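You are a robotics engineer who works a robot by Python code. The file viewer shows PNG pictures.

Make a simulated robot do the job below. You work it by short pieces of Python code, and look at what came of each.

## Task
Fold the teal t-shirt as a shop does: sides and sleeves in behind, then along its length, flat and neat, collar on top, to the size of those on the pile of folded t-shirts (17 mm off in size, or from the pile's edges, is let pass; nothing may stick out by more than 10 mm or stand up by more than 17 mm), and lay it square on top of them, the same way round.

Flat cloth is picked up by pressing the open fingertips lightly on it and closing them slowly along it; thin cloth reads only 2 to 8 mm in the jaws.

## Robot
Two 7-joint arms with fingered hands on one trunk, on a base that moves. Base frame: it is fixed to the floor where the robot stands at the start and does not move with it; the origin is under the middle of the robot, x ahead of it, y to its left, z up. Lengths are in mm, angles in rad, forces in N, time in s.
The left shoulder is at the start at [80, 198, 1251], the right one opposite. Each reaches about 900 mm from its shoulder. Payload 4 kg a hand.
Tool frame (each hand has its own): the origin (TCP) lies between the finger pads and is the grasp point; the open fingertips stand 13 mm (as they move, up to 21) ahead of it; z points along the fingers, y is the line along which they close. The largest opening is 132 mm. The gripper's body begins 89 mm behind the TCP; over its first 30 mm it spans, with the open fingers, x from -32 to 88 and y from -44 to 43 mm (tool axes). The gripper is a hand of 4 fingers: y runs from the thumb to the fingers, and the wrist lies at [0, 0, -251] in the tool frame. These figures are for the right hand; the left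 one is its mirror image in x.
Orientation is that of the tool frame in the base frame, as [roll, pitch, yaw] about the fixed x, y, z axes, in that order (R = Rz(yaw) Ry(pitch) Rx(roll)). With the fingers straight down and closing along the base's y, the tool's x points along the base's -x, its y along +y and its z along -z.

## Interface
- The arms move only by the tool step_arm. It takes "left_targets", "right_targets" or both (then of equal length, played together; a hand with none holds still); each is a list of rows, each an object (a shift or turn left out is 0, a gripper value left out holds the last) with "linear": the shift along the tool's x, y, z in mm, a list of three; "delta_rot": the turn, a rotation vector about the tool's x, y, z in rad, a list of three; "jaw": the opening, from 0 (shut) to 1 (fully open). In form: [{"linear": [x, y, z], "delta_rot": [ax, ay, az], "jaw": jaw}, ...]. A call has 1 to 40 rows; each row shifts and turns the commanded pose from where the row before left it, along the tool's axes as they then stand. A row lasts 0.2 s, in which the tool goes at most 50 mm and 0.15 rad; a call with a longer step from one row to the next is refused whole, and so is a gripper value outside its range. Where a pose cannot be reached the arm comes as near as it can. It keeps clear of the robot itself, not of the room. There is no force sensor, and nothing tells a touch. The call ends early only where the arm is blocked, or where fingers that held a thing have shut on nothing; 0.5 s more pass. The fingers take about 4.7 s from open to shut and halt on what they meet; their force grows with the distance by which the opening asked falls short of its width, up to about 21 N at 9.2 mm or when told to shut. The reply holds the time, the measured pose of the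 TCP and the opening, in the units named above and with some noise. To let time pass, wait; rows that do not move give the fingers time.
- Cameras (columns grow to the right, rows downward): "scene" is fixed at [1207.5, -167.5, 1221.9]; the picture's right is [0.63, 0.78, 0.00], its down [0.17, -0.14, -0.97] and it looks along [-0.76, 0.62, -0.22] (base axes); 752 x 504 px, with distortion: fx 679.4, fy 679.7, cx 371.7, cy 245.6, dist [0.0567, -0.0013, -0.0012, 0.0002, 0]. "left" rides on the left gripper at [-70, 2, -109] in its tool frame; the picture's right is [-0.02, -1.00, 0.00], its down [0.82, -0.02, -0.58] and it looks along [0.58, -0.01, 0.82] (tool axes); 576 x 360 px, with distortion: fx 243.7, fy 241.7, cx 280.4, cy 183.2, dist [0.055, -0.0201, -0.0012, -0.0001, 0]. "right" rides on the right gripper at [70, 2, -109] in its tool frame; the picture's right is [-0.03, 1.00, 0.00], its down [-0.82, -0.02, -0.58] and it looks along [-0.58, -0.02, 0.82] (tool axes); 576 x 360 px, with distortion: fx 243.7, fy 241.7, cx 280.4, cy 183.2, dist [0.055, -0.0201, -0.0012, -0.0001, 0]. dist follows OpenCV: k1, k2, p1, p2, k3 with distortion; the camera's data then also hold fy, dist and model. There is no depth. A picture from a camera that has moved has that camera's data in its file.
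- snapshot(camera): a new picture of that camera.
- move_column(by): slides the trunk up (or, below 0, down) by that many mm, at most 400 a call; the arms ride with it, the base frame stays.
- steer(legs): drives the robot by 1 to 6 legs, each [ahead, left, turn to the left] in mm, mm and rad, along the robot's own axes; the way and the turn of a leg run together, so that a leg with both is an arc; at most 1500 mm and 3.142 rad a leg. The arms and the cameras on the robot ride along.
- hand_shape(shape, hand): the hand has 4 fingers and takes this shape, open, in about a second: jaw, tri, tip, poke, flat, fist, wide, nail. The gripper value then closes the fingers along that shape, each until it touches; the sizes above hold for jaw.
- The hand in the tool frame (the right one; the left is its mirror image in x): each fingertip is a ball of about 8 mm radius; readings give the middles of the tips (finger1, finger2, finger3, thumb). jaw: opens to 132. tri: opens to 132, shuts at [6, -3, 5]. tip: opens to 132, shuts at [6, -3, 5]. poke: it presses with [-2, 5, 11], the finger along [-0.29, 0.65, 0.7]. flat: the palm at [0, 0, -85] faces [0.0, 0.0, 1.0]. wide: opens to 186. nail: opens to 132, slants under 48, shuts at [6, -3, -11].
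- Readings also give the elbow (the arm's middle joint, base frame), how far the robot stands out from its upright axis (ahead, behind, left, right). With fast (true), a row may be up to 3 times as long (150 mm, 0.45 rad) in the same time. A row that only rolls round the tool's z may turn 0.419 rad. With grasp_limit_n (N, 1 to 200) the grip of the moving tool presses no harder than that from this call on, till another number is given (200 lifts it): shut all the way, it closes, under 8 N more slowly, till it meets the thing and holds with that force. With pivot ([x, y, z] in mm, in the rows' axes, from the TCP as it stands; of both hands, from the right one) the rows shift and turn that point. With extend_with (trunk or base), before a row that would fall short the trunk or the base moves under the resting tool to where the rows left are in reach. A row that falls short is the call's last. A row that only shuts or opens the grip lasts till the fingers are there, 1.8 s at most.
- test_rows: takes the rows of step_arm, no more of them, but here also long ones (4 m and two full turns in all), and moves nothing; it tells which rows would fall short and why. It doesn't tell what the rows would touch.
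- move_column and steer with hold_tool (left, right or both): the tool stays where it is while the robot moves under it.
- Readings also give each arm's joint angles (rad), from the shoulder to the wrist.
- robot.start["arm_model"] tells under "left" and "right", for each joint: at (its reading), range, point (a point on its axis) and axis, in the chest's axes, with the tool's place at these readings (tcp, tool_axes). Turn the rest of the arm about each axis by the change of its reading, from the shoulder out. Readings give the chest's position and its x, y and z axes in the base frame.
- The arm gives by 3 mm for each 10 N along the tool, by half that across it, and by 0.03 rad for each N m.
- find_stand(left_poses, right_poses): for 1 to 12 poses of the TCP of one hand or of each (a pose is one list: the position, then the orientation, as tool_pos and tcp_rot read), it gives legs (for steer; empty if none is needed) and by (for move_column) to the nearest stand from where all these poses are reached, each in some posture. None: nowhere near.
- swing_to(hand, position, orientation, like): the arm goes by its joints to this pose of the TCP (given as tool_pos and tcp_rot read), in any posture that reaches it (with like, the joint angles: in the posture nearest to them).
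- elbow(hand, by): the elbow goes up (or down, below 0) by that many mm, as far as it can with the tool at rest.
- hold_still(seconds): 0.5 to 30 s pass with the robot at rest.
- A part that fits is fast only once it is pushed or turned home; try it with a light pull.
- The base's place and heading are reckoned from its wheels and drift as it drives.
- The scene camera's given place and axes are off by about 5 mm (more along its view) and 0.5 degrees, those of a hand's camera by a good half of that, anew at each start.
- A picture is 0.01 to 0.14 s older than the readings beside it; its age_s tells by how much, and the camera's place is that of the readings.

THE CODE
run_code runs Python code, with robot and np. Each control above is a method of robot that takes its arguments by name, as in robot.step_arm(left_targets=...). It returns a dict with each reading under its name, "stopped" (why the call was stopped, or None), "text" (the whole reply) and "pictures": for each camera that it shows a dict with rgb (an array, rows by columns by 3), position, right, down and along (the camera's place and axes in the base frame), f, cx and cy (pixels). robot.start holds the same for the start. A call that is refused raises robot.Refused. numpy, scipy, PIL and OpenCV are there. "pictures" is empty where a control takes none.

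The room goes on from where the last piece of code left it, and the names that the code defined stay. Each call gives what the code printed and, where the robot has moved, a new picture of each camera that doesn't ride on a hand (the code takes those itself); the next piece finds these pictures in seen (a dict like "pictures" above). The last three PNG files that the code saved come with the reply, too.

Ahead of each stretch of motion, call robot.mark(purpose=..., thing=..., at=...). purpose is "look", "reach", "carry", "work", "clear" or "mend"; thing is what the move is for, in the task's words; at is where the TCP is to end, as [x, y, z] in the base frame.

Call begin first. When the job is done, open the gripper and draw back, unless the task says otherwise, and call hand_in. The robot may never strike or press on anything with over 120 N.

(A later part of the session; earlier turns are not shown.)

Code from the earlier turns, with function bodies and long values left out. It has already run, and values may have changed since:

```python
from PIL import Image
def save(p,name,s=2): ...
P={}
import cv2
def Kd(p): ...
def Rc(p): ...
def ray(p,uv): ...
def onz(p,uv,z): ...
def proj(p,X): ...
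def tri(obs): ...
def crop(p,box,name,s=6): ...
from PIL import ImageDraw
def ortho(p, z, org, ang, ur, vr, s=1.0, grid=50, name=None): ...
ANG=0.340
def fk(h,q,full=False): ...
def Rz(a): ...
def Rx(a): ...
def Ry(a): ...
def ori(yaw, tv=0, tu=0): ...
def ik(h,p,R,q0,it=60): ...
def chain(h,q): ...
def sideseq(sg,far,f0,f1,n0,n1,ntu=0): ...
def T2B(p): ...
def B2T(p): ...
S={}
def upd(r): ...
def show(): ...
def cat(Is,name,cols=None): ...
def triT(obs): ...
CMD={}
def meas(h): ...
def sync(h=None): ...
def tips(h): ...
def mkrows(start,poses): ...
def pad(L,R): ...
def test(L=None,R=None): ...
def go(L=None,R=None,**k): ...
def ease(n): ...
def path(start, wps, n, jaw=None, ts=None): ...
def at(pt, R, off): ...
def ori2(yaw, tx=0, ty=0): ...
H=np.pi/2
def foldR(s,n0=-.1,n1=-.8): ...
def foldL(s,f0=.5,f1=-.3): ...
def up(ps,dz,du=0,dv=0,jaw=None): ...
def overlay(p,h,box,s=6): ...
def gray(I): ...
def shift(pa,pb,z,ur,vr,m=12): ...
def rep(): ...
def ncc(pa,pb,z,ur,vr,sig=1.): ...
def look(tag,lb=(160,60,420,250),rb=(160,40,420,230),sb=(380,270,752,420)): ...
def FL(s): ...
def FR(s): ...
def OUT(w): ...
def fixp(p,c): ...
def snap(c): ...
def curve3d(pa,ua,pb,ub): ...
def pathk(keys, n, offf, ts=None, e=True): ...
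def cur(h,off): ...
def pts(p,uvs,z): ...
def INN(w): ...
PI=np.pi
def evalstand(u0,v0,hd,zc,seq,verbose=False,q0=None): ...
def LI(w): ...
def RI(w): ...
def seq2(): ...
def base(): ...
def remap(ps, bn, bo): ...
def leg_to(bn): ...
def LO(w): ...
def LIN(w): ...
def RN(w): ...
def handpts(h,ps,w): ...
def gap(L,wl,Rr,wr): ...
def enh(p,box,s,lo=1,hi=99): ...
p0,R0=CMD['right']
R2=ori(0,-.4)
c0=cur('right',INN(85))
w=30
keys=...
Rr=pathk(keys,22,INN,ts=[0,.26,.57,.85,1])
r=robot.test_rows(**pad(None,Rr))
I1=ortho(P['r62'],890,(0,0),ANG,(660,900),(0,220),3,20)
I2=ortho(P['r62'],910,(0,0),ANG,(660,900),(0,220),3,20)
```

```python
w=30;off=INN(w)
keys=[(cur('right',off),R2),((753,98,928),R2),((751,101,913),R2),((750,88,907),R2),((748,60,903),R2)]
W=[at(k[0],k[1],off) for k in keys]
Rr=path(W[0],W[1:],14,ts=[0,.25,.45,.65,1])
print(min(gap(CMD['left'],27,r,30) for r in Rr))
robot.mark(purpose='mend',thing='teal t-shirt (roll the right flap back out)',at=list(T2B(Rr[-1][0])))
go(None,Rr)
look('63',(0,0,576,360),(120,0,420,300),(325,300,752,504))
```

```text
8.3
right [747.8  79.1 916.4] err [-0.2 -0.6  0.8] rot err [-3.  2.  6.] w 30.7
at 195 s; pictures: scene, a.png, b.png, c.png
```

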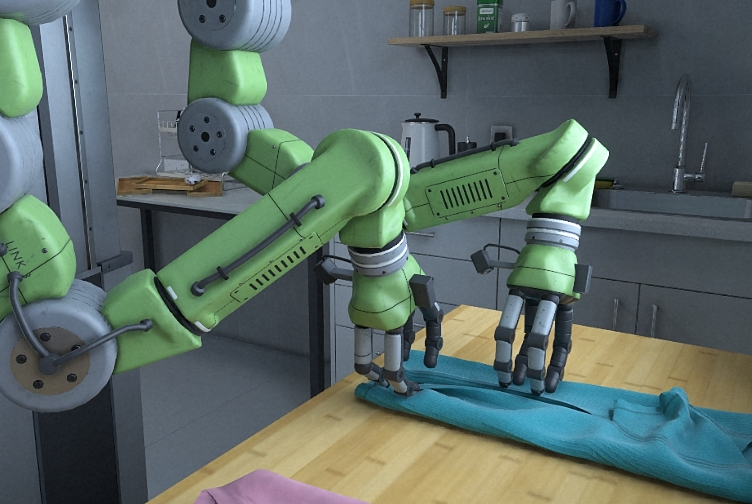

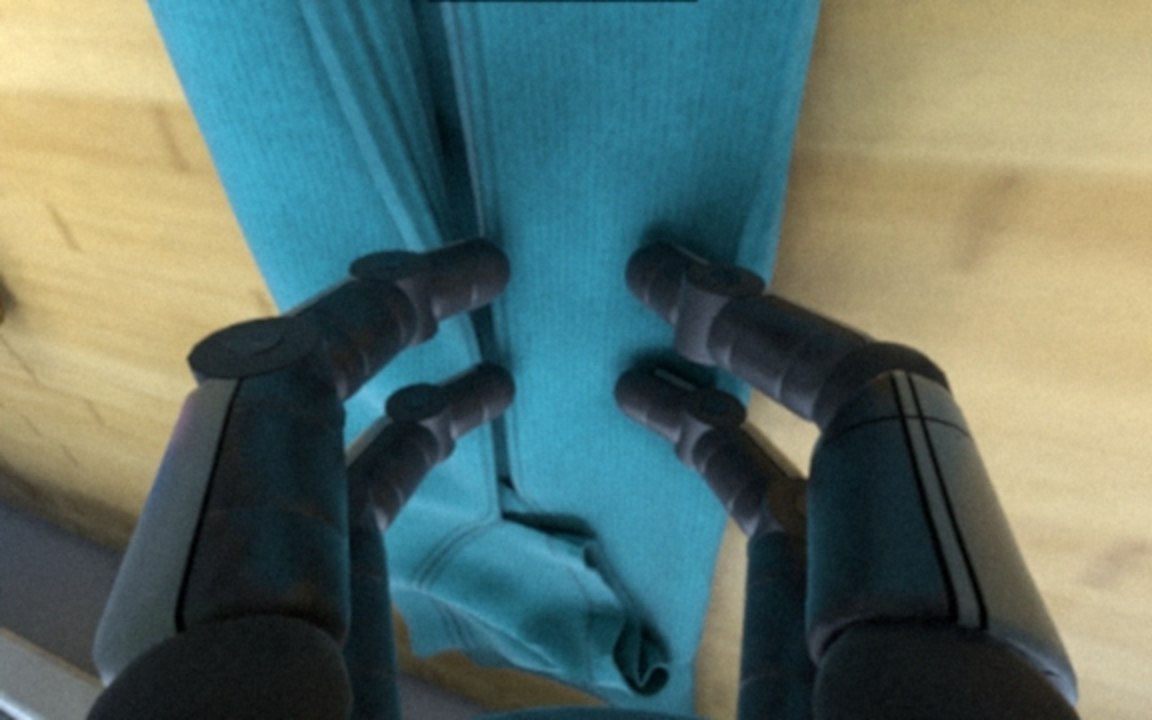

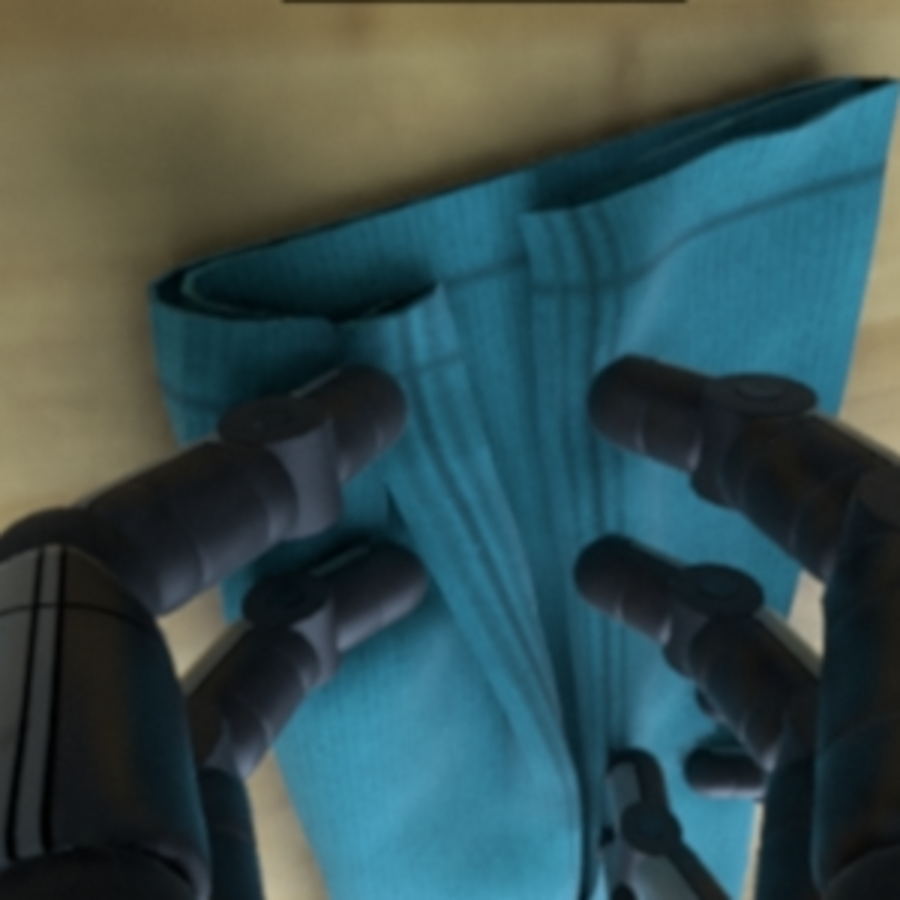

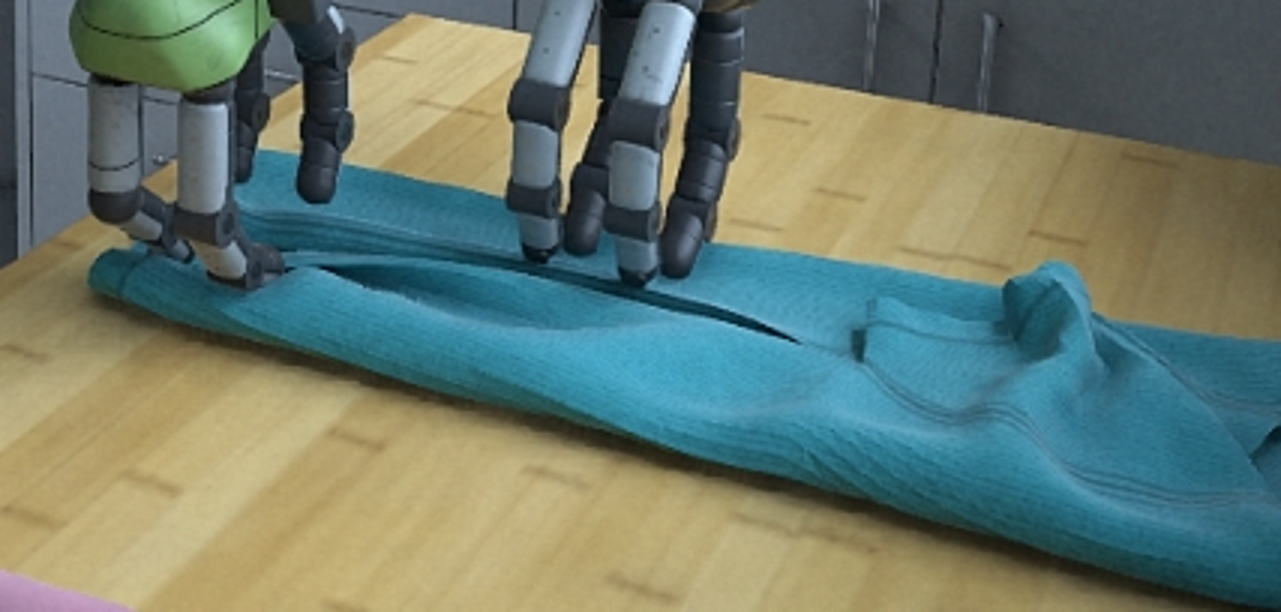

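```python
I1=ortho(P['r63'],893,(0,0),ANG,(660,960),(-20,220),2.5,20)
I2=ortho(P['s63'],893,(0,0),ANG,(660,960),(-20,220),2.5,20)
I3=ortho(P['l63'],893,(0,0),ANG,(660,960),(-20,220),2.5,20)
cat([I1,I2,I3],'a.png',3)
enh(P['s63'],(340,335,620,470),5).save('b.png')
enh(P['r63'],(150,0,440,330),3).save('c.png')
```

```text
at 195 s; pictures: a.png, b.png, c.png
```

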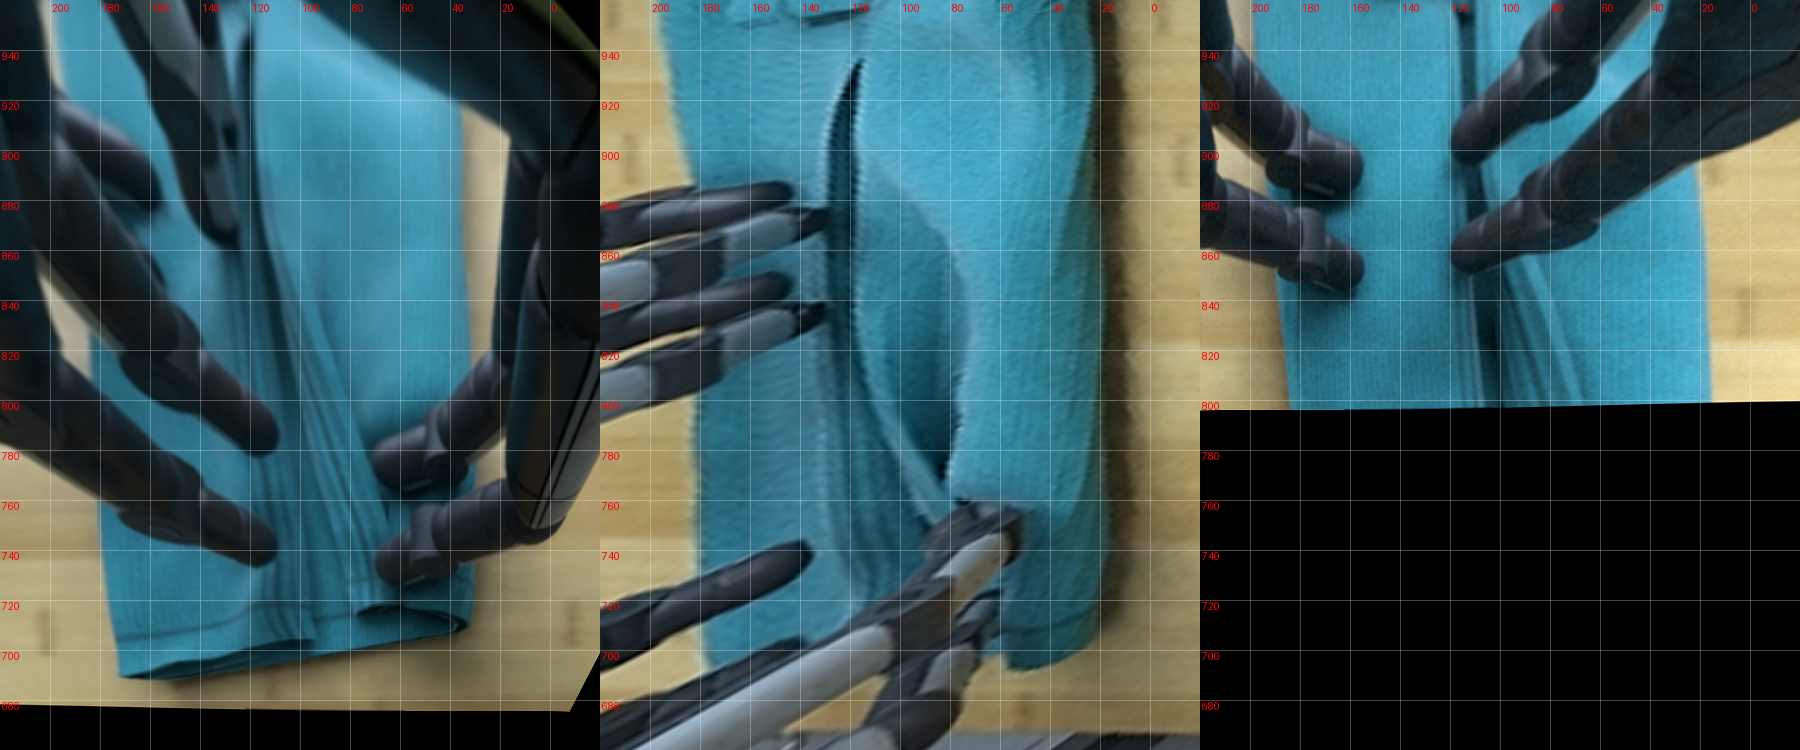

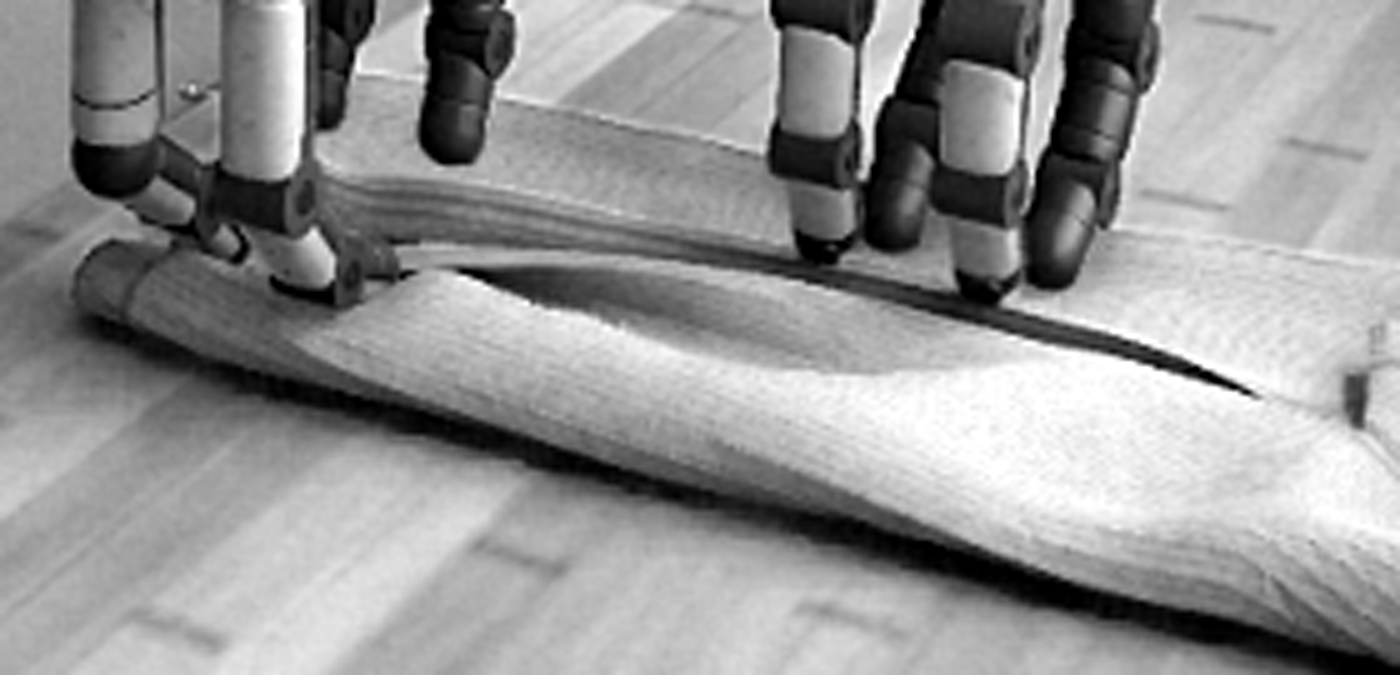

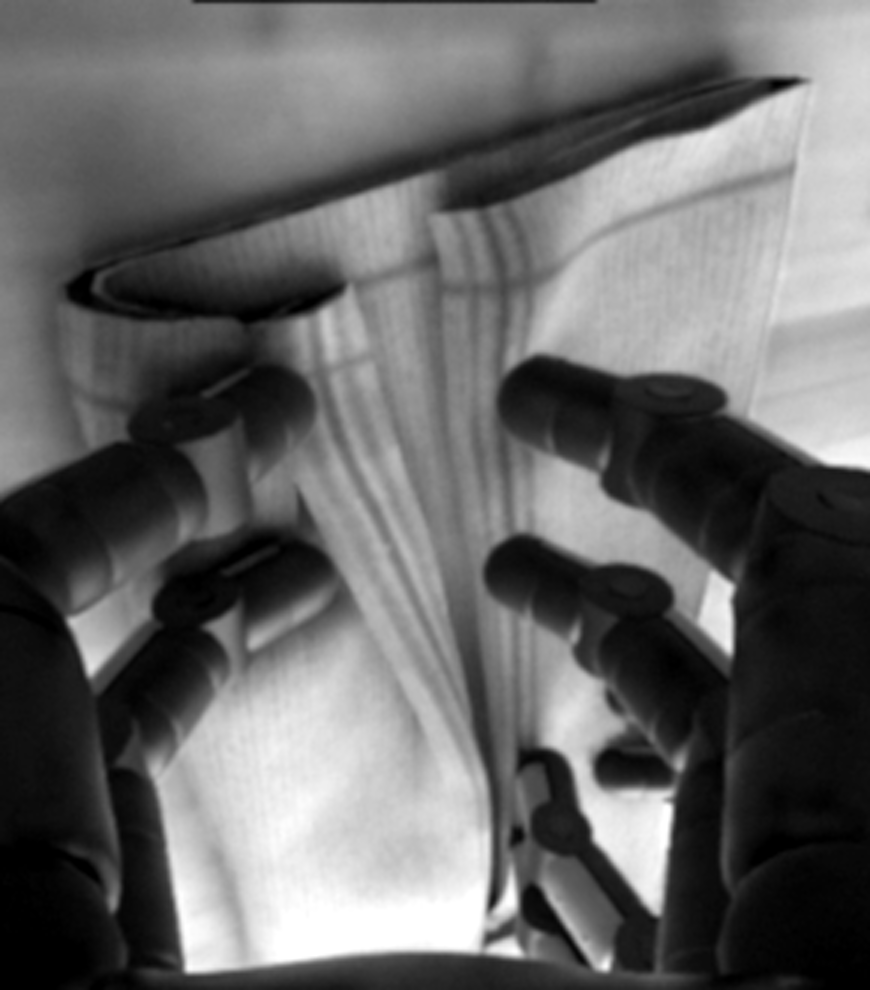

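```python
keys=[(cur('right',off),R2),((747,48,901.5),R2),((745,30,900.5),R2)]
W=[at(k[0],k[1],off) for k in keys]
Rr=path(W[0],W[1:],7)
robot.mark(purpose='mend',thing='teal t-shirt (roll the right flap back out)',at=list(T2B(Rr[-1][0])))
go(None,Rr)
look('64',(0,0,576,360),(120,0,460,340),(325,300,752,504))
I1=ortho(P['r64'],893,(0,0),ANG,(660,960),(-20,220),2.5,20)
I2=ortho(P['s64'],893,(0,0),ANG,(660,960),(-20,220),2.5,20)
I3=ortho(P['l64'],893,(0,0),ANG,(660,960),(-20,220),2.5,20)
cat([I1,I2,I3],'a.png',3)
```

```text
right [745.2  49.1 913.8] err [ 0.2 -0.5  0.7] rot err [-3.  2.  4.] w 30.3
at 197 s; pictures: scene, b.png, c.png, a.png
```

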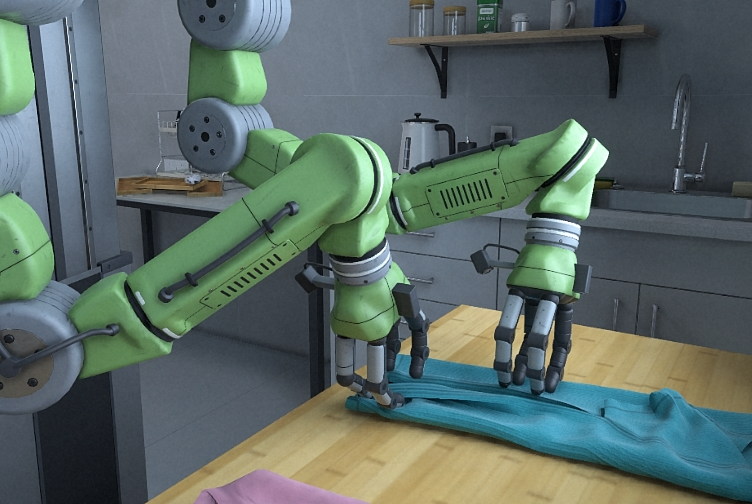

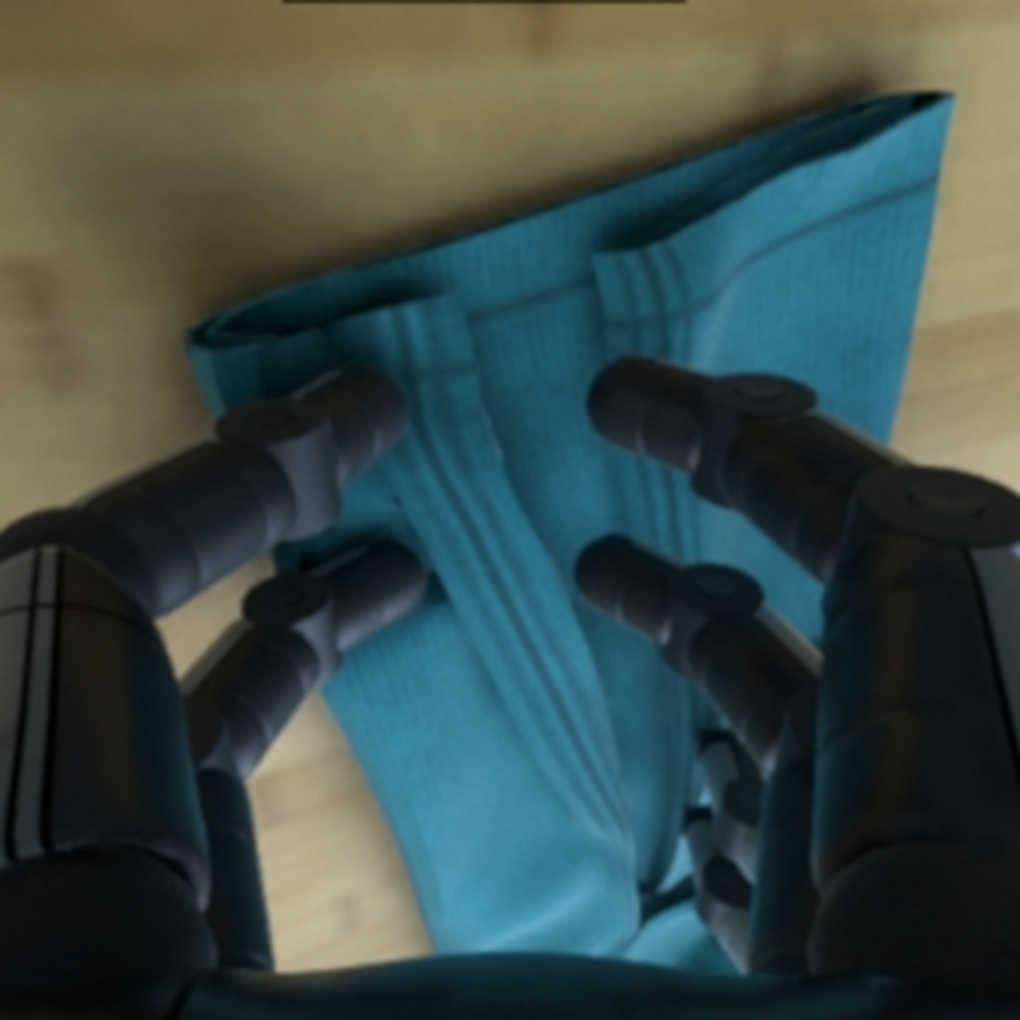

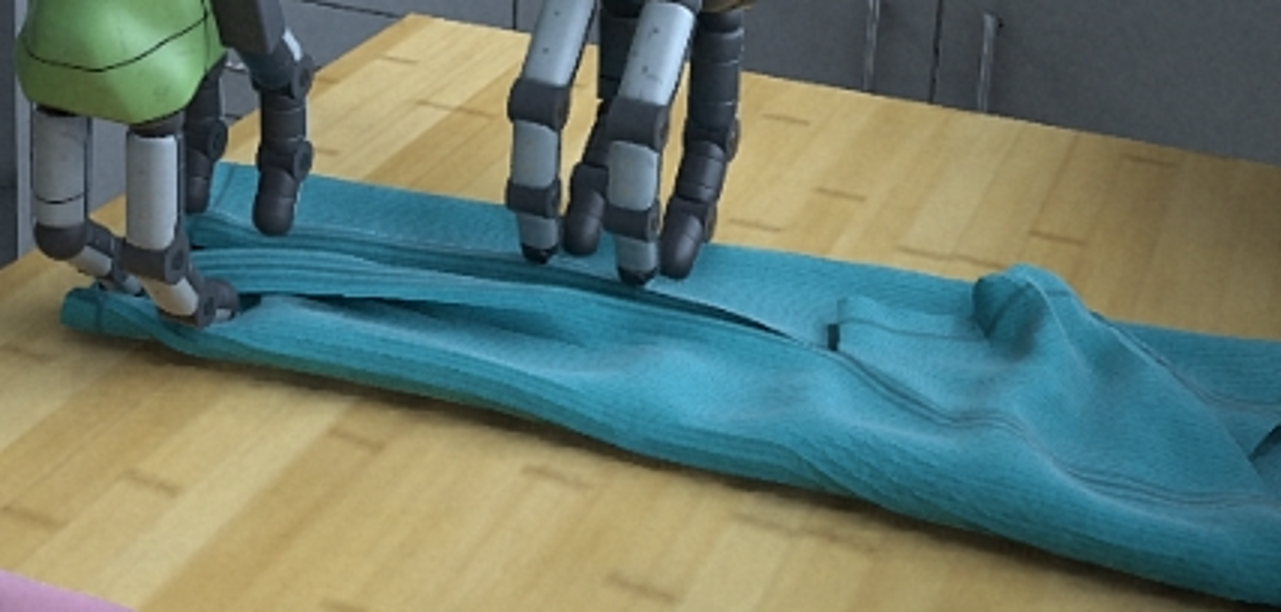

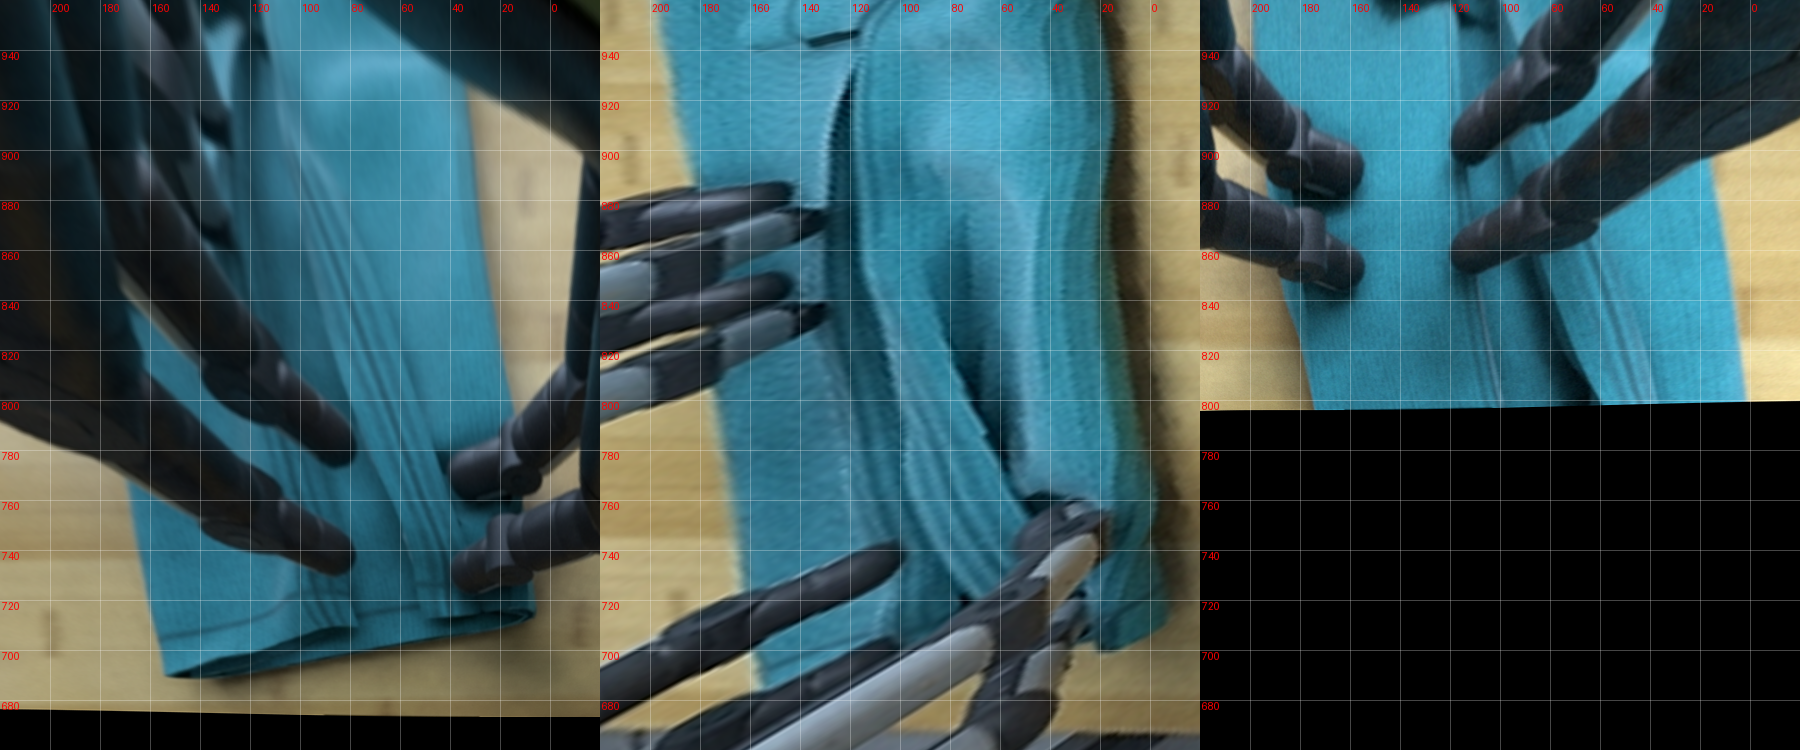

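```python
def enh2(p,box,s,g=0.6):
    a=p['rgb'][box[1]:box[3],box[0]:box[2]].astype(float);gr=a[...,1]*.5+a[...,2]*.5
    gr=(gr/np.percentile(gr,99)).clip(0,1)**g*255
    return Image.fromarray(cv2.resize(gr.astype(np.uint8),None,fx=s,fy=s,interpolation=cv2.INTER_CUBIC)).convert('RGB')
cat([enh2(P['r64'],(170,70,310,150),10),enh2(P['r63'],(160,60,300,140),10)],'a.png',1)
cat([ortho(P[k],886,(0,0),ANG,(640,1180),(-200,420),1,50) for k in('scene','s7','s20','s30')],'b.png',2)
enh(P['s64'],(335,360,620,480),5).save('c.png')
```

```text
at 197 s; pictures: a.png, b.png, c.png
```

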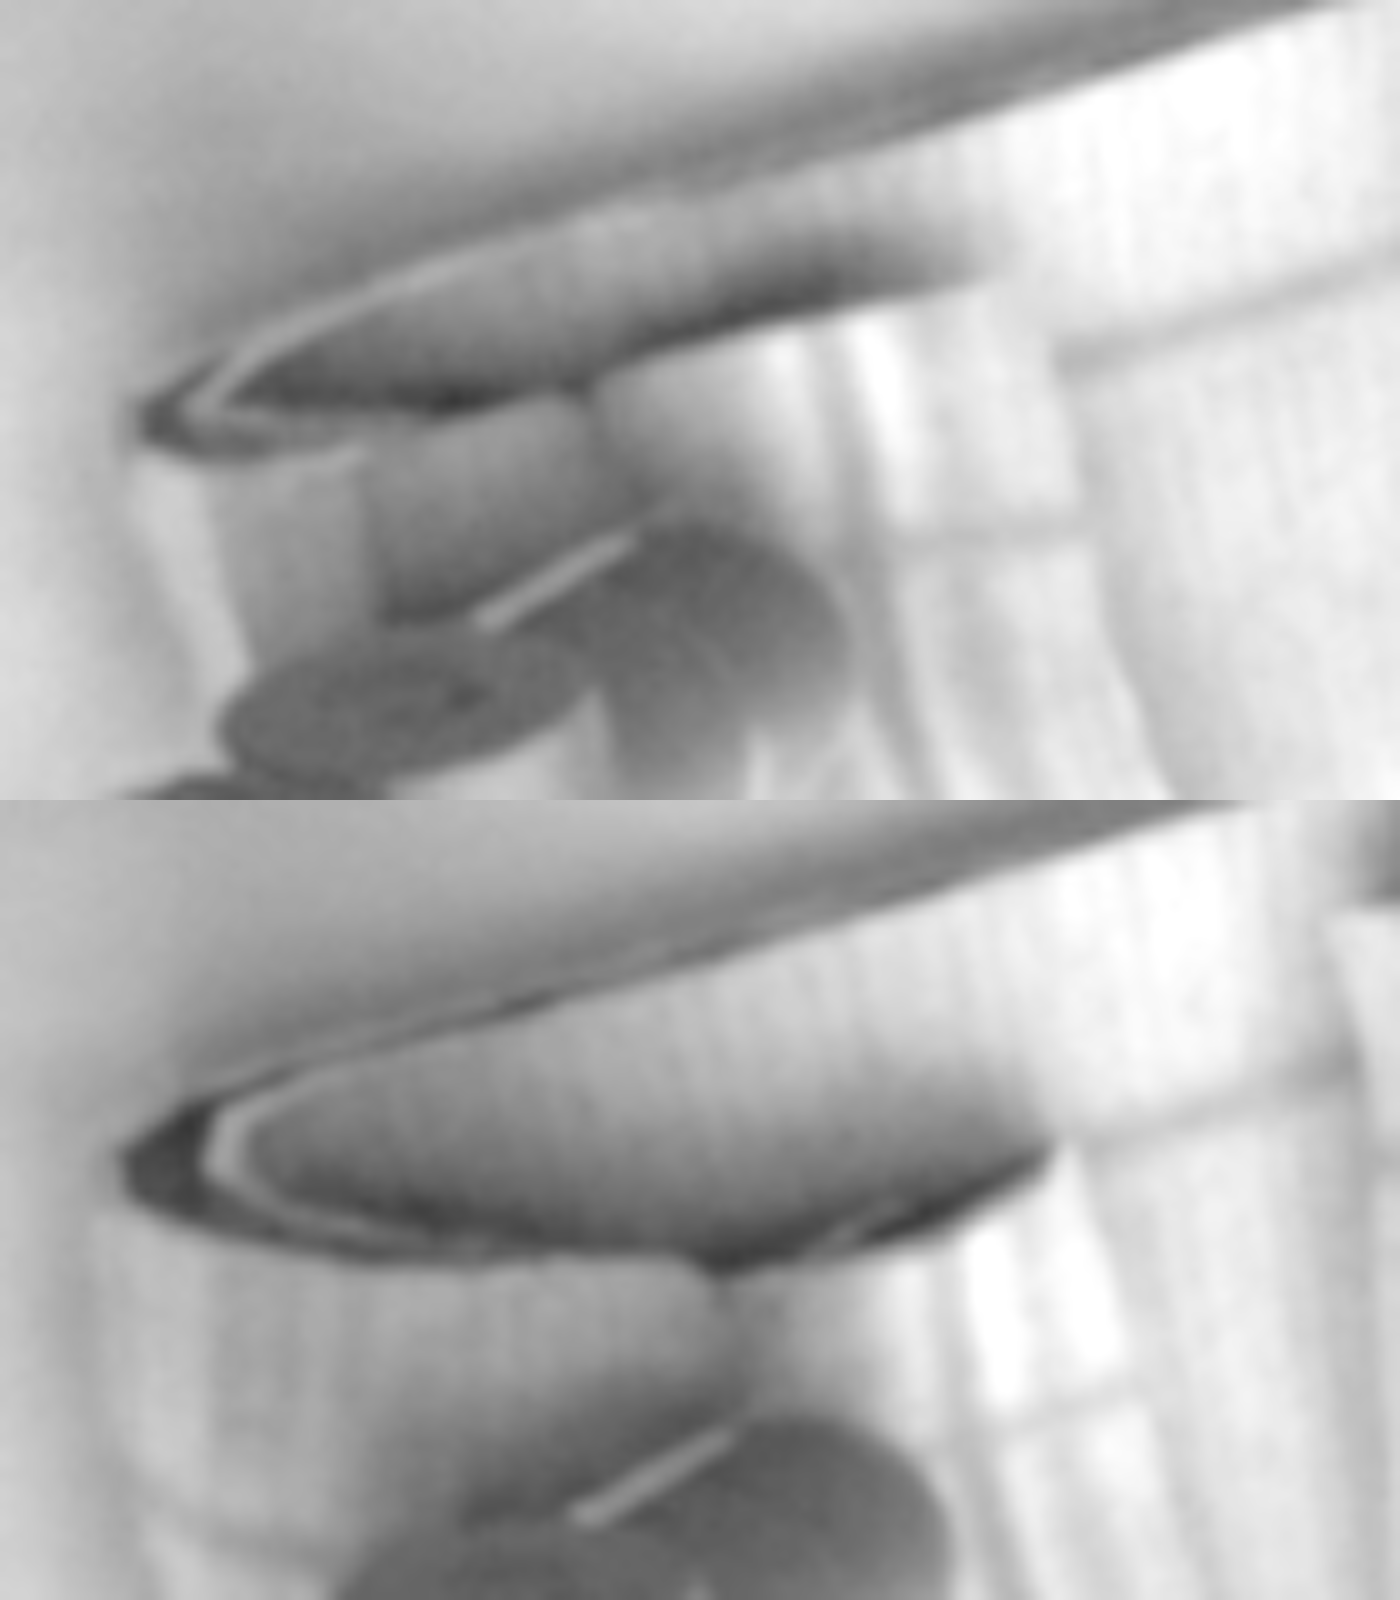

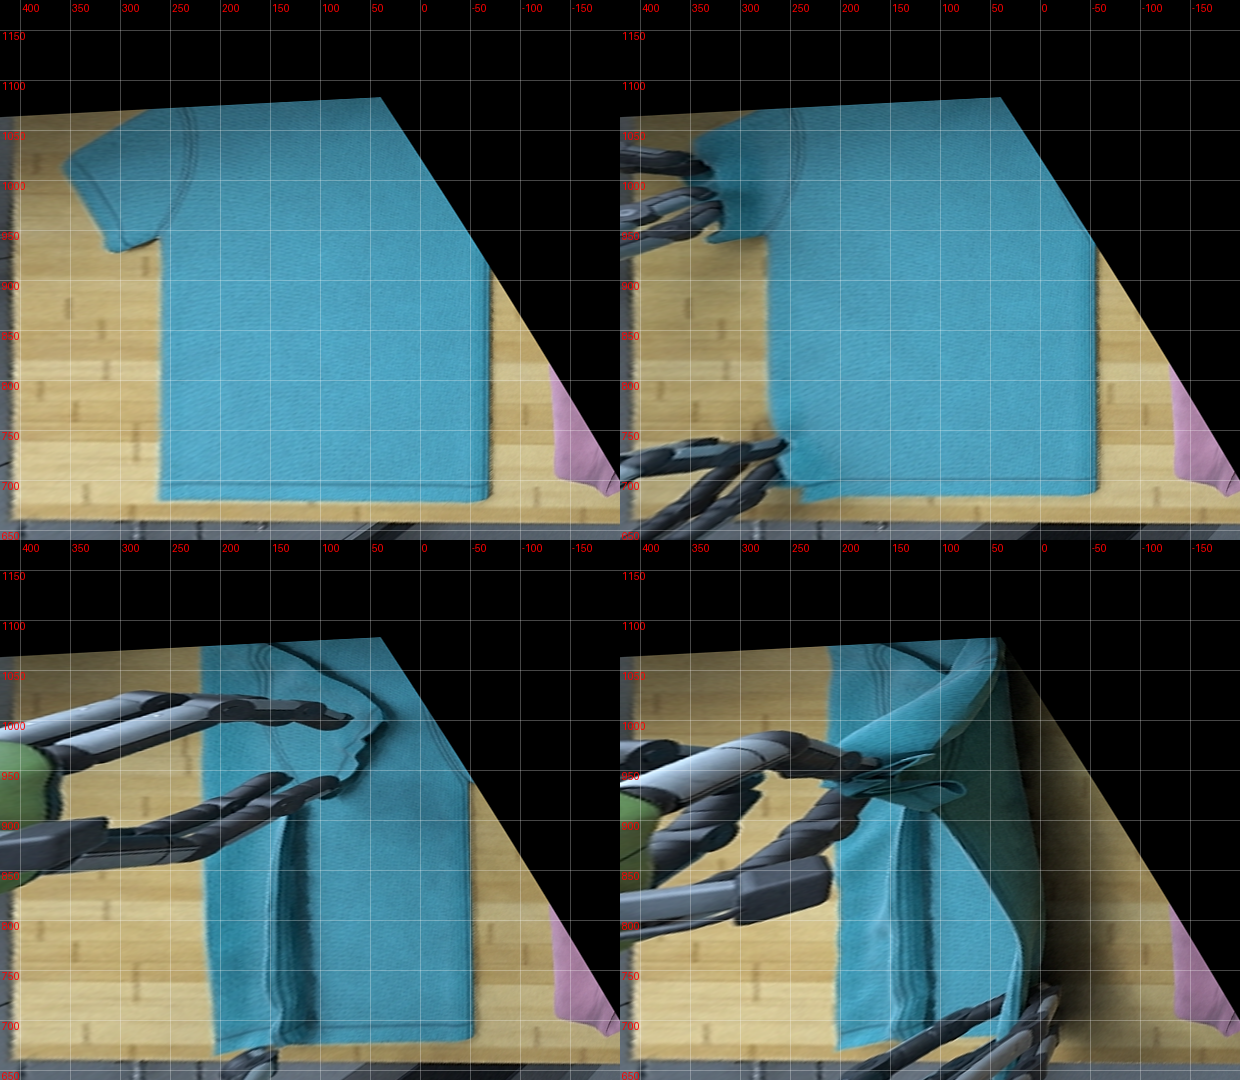

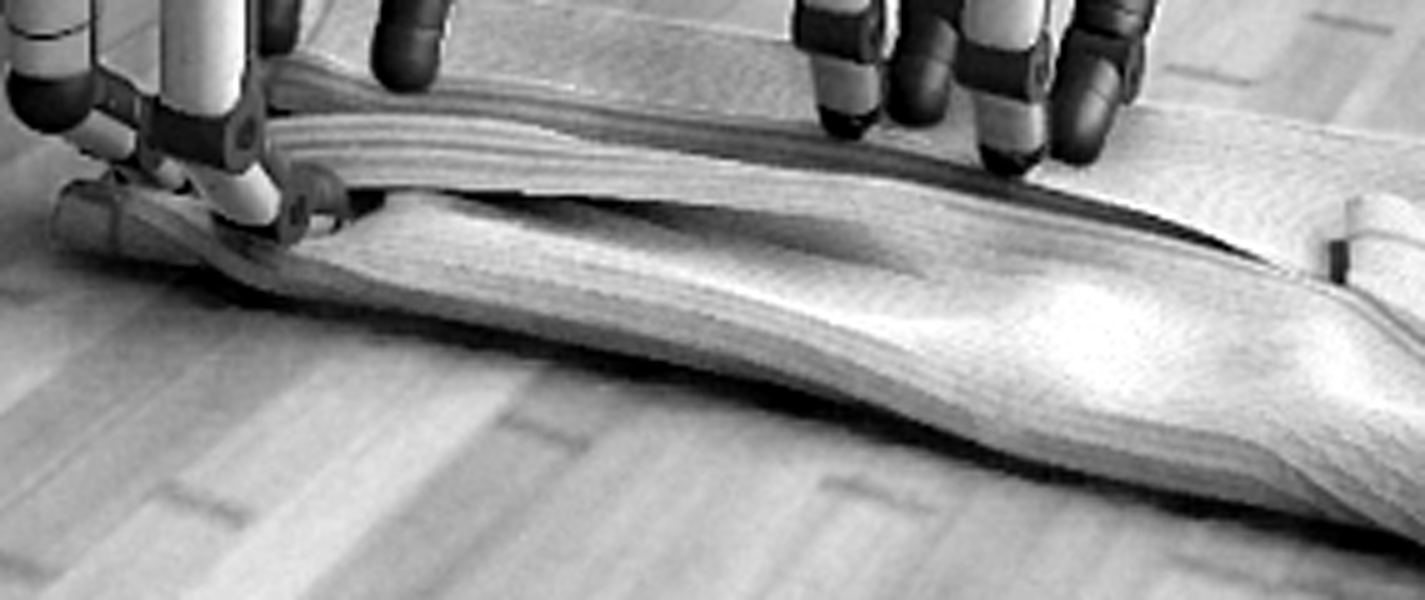

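```python
R3=Rz(-.1)@R2
keys=[(cur('right',off),R2),((745,30,897.3),R2),((731,46,897.2),R3)]
W=[at(k[0],k[1],off) for k in keys]
Rr=path(W[0],W[1:],7,ts=[0,.25,1])
robot.mark(purpose='mend',thing='teal t-shirt (swing the hem back in line)',at=list(T2B(Rr[-1][0])))
go(None,Rr);rep()
look('65',(0,0,576,360),(120,0,460,340),(325,300,752,504))
I1=ortho(P['r65'],893,(0,0),ANG,(660,960),(-20,220),2.5,20)
I2=ortho(P['s65'],893,(0,0),ANG,(660,960),(-20,220),2.5,20)
I3=ortho(P['l65'],893,(0,0),ANG,(660,960),(-20,220),2.5,20)
cat([I1,I2,I3],'a.png',3)
```

```text
right [734.3  65.  912.4] err [ 1.4 -0.5  2.6] rot err [-2.  0.  1.] w 28.9
left [[-17.2, 22.6, 4.4], [17.7, 21.7, 5.0], [18.0, -21.7, 5.3], [-19.7, -20.1, 6.1]] 
 [[851.1 121.1 913.2]
 [886.  121.6 912.5]
 [886.4 162.3 897.4]
 [848.7 160.6 897. ]]
right [[18.0, 23.3, 4.8], [-18.1, 22.9, 4.9], [-17.3, -22.9, 6.2], [18.4, -23.4, 6.4]] 
 [[718.7  90.  917. ]
 [754.6  86.1 916.7]
 [749.7  44.7 897.8]
 [714.1  47.9 897.4]]
at 199 s; pictures: scene, b.png, c.png, a.png
```

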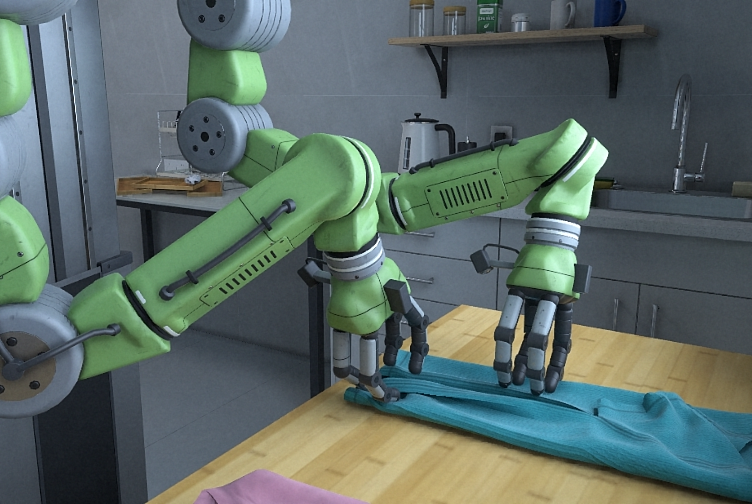

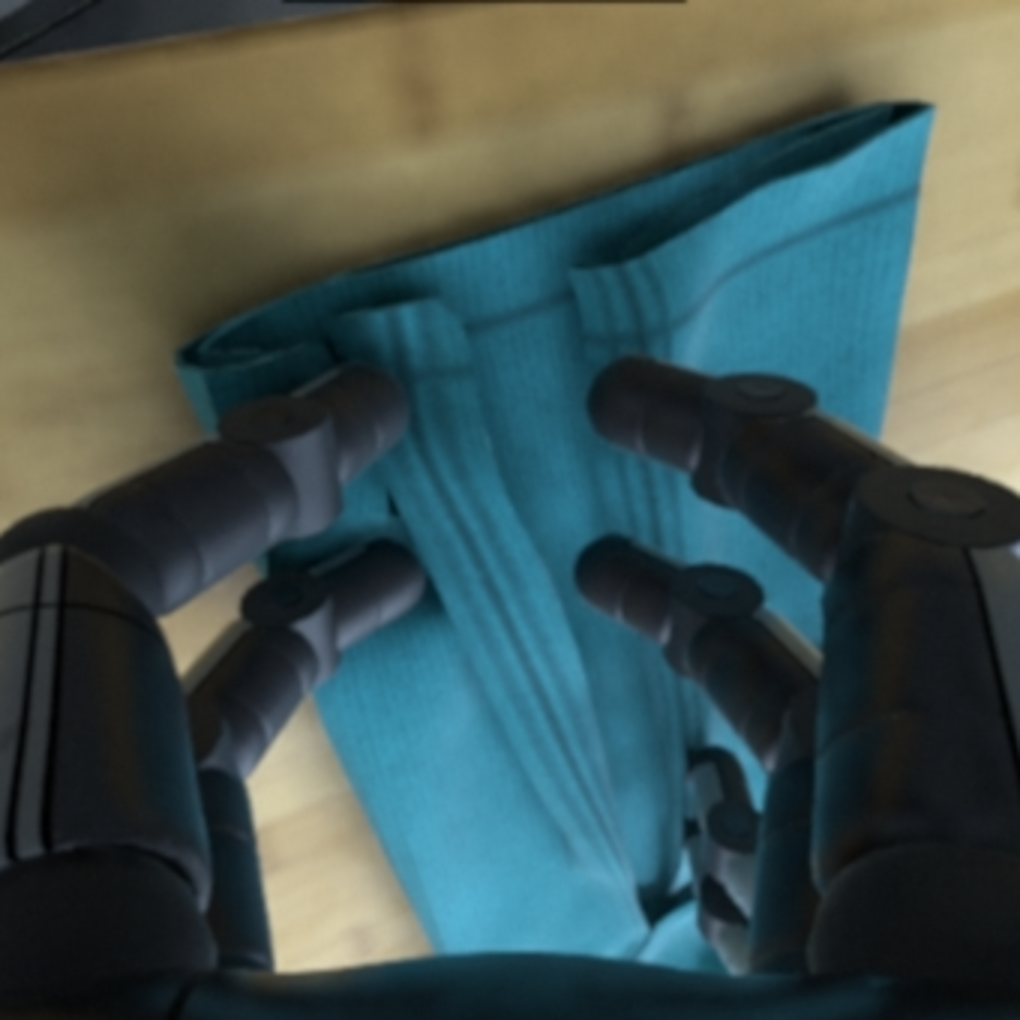

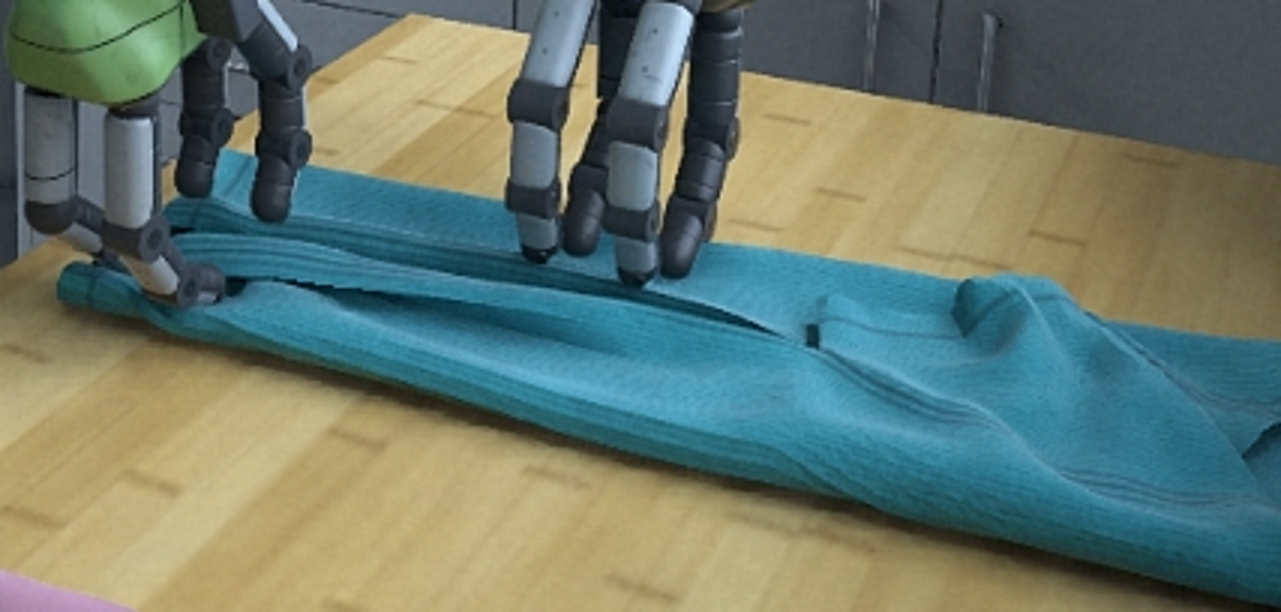

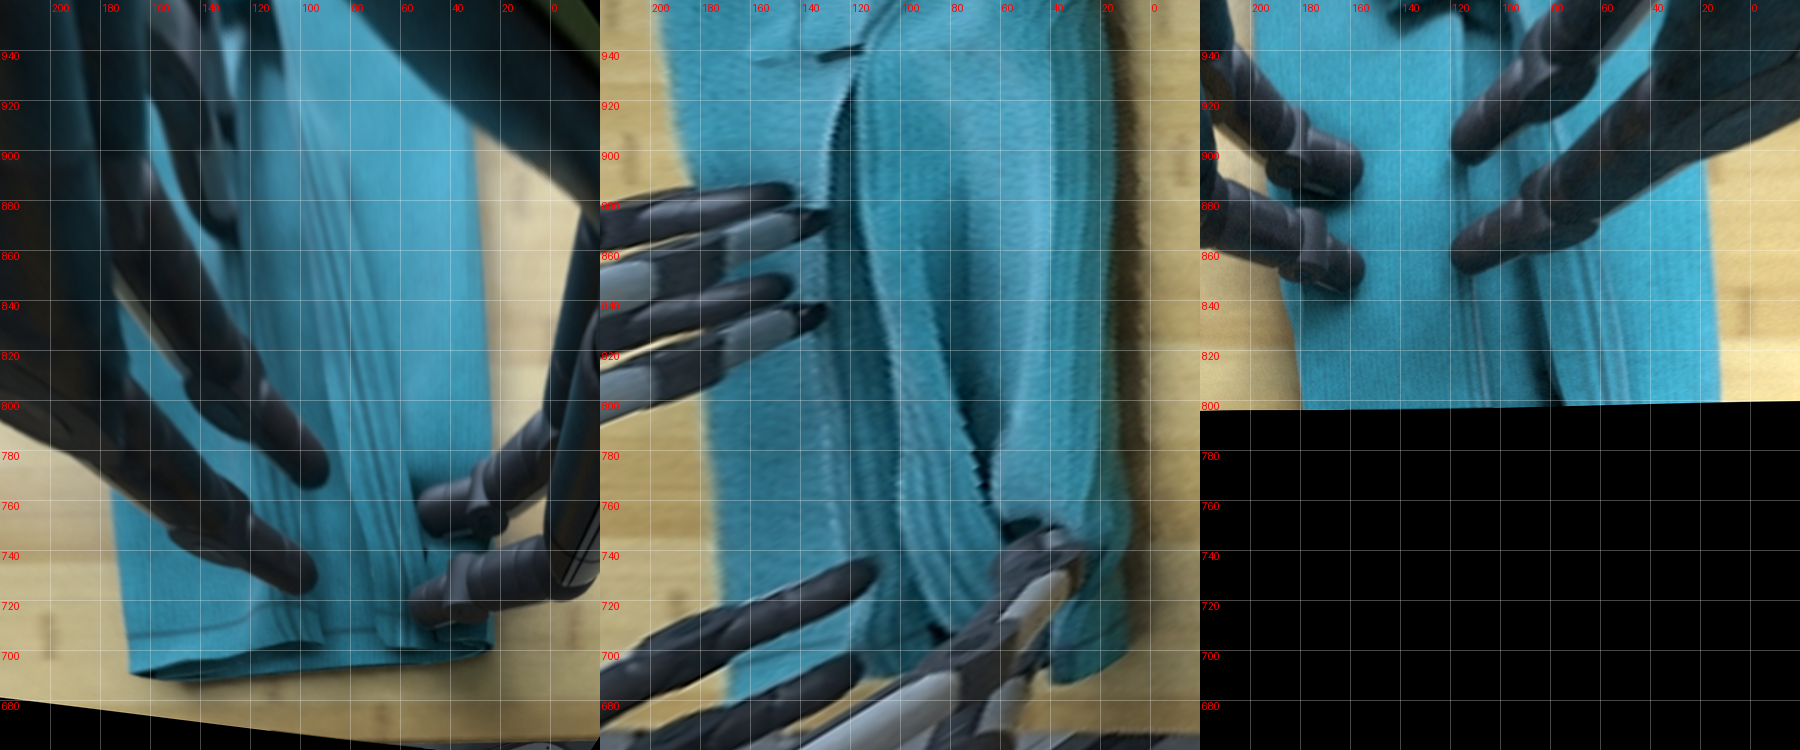

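```python
print(S['left_joint angles'],S['right_joint angles'])
pL,RL=CMD['left']
print(np.round(RL,2))
def OFFP(w):return(0,w/2+8,4.5)
for yaw in(-2*PI+.2,-2*PI+.4):
    Rb=ori(yaw,-.13);w=55
    # which side is the -v side?
    print(np.round(Rb@np.array(INN(w)),1))
    c0=cur('left',INN(27))
    keys=[(pL,RL,27),(pL+[0,0,22],RL,27),((866,140,975),ori(-PI-1.2,.2),40),((840,105,965),ori(-PI-2.4,0),52),(at((813,51,935),Rb,INN(w))[0],Rb,w)]
    L=pathk(keys,28,lambda w:(0,0,0),ts=[0,.1,.42,.75,1])
    try:test(L,None)
    except Exception as e:print(e)
    print(min(gap(r,r[2],CMD['right'],30) for r in L),gap(at((812,51,902),Rb,INN(w)),w,CMD['right'],30))
```

```text
[-0.117, -0.145, 1.047, 0.97, 1.328, -2.471, -0.679] [-0.569, -0.351, 0.365, 2.142, 2.538, 2.286, 1.799]
[[ 1.   0.  -0. ]
 [ 0.  -0.9 -0.3]
 [-0.   0.3 -0.9]]
[  7.1 -34.   -8.5]
every row is in reach
left fingertips at the last pose, as now bent (base frame): [[735.0, 378.0, 942.0], [704.0, 359.0, 941.0], [727.0, 322.0, 935.0], [758.0, 342.0, 935.0]]
7.3 0.1
[ 13.8 -31.9  -8.2]
every row is in reach
left fingertips at the last pose, as now bent (base frame): [[724.0, 374.0, 942.0], [697.0, 350.0, 940.0], [727.0, 317.0, 935.0], [753.0, 343.0, 936.0]]
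0.4 -6.8
at 199 s; pictures: scene
```

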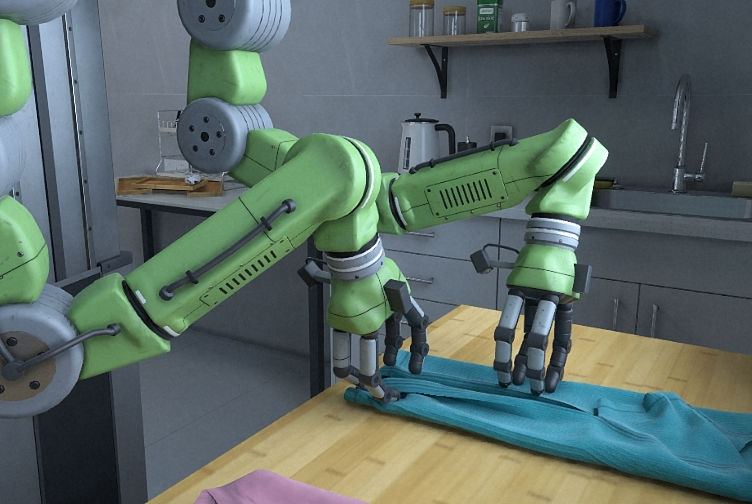

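```python
def drawhand(p,h,ps,box,s):
    im=Image.fromarray(cv2.resize(p['rgb'][box[1]:box[3],box[0]:box[2]],None,fx=s,fy=s,interpolation=cv2.INTER_CUBIC));d=ImageDraw.Draw(im)
    def pr(q):
        uv=proj(p,np.array([T2B(ps[0]+ps[1]@np.array(q,float))]))[0];return((uv[0]-box[0]+.5)*s,(uv[1]-box[1]+.5)*s)
    for z in(-89,-119,-150):
        for x in(-35,35):d.line([pr((x,-44,z)),pr((x,44,z))],fill='red')
        for y in(-44,44):d.line([pr((-35,y,z)),pr((35,y,z))],fill='yellow' if y>0 else 'blue')
    sx=1 if h=='right' else -1
    c=pr((70*sx,2,-109));d.ellipse([c[0]-4,c[1]-4,c[0]+4,c[1]+4],fill='red')
    for x in(-50,-70):
        c=pr((x*sx,0,-109));d.ellipse([c[0]-3,c[1]-3,c[0]+3,c[1]+3],fill='white')
    return im
cat([drawhand(P['s65'],'right',meas('right'),(280,200,450,410),5),drawhand(P['s65'],'left',meas('left'),(450,190,620,400),5)],'a.png',2)
```

```text
at 199 s; pictures: a.png
```

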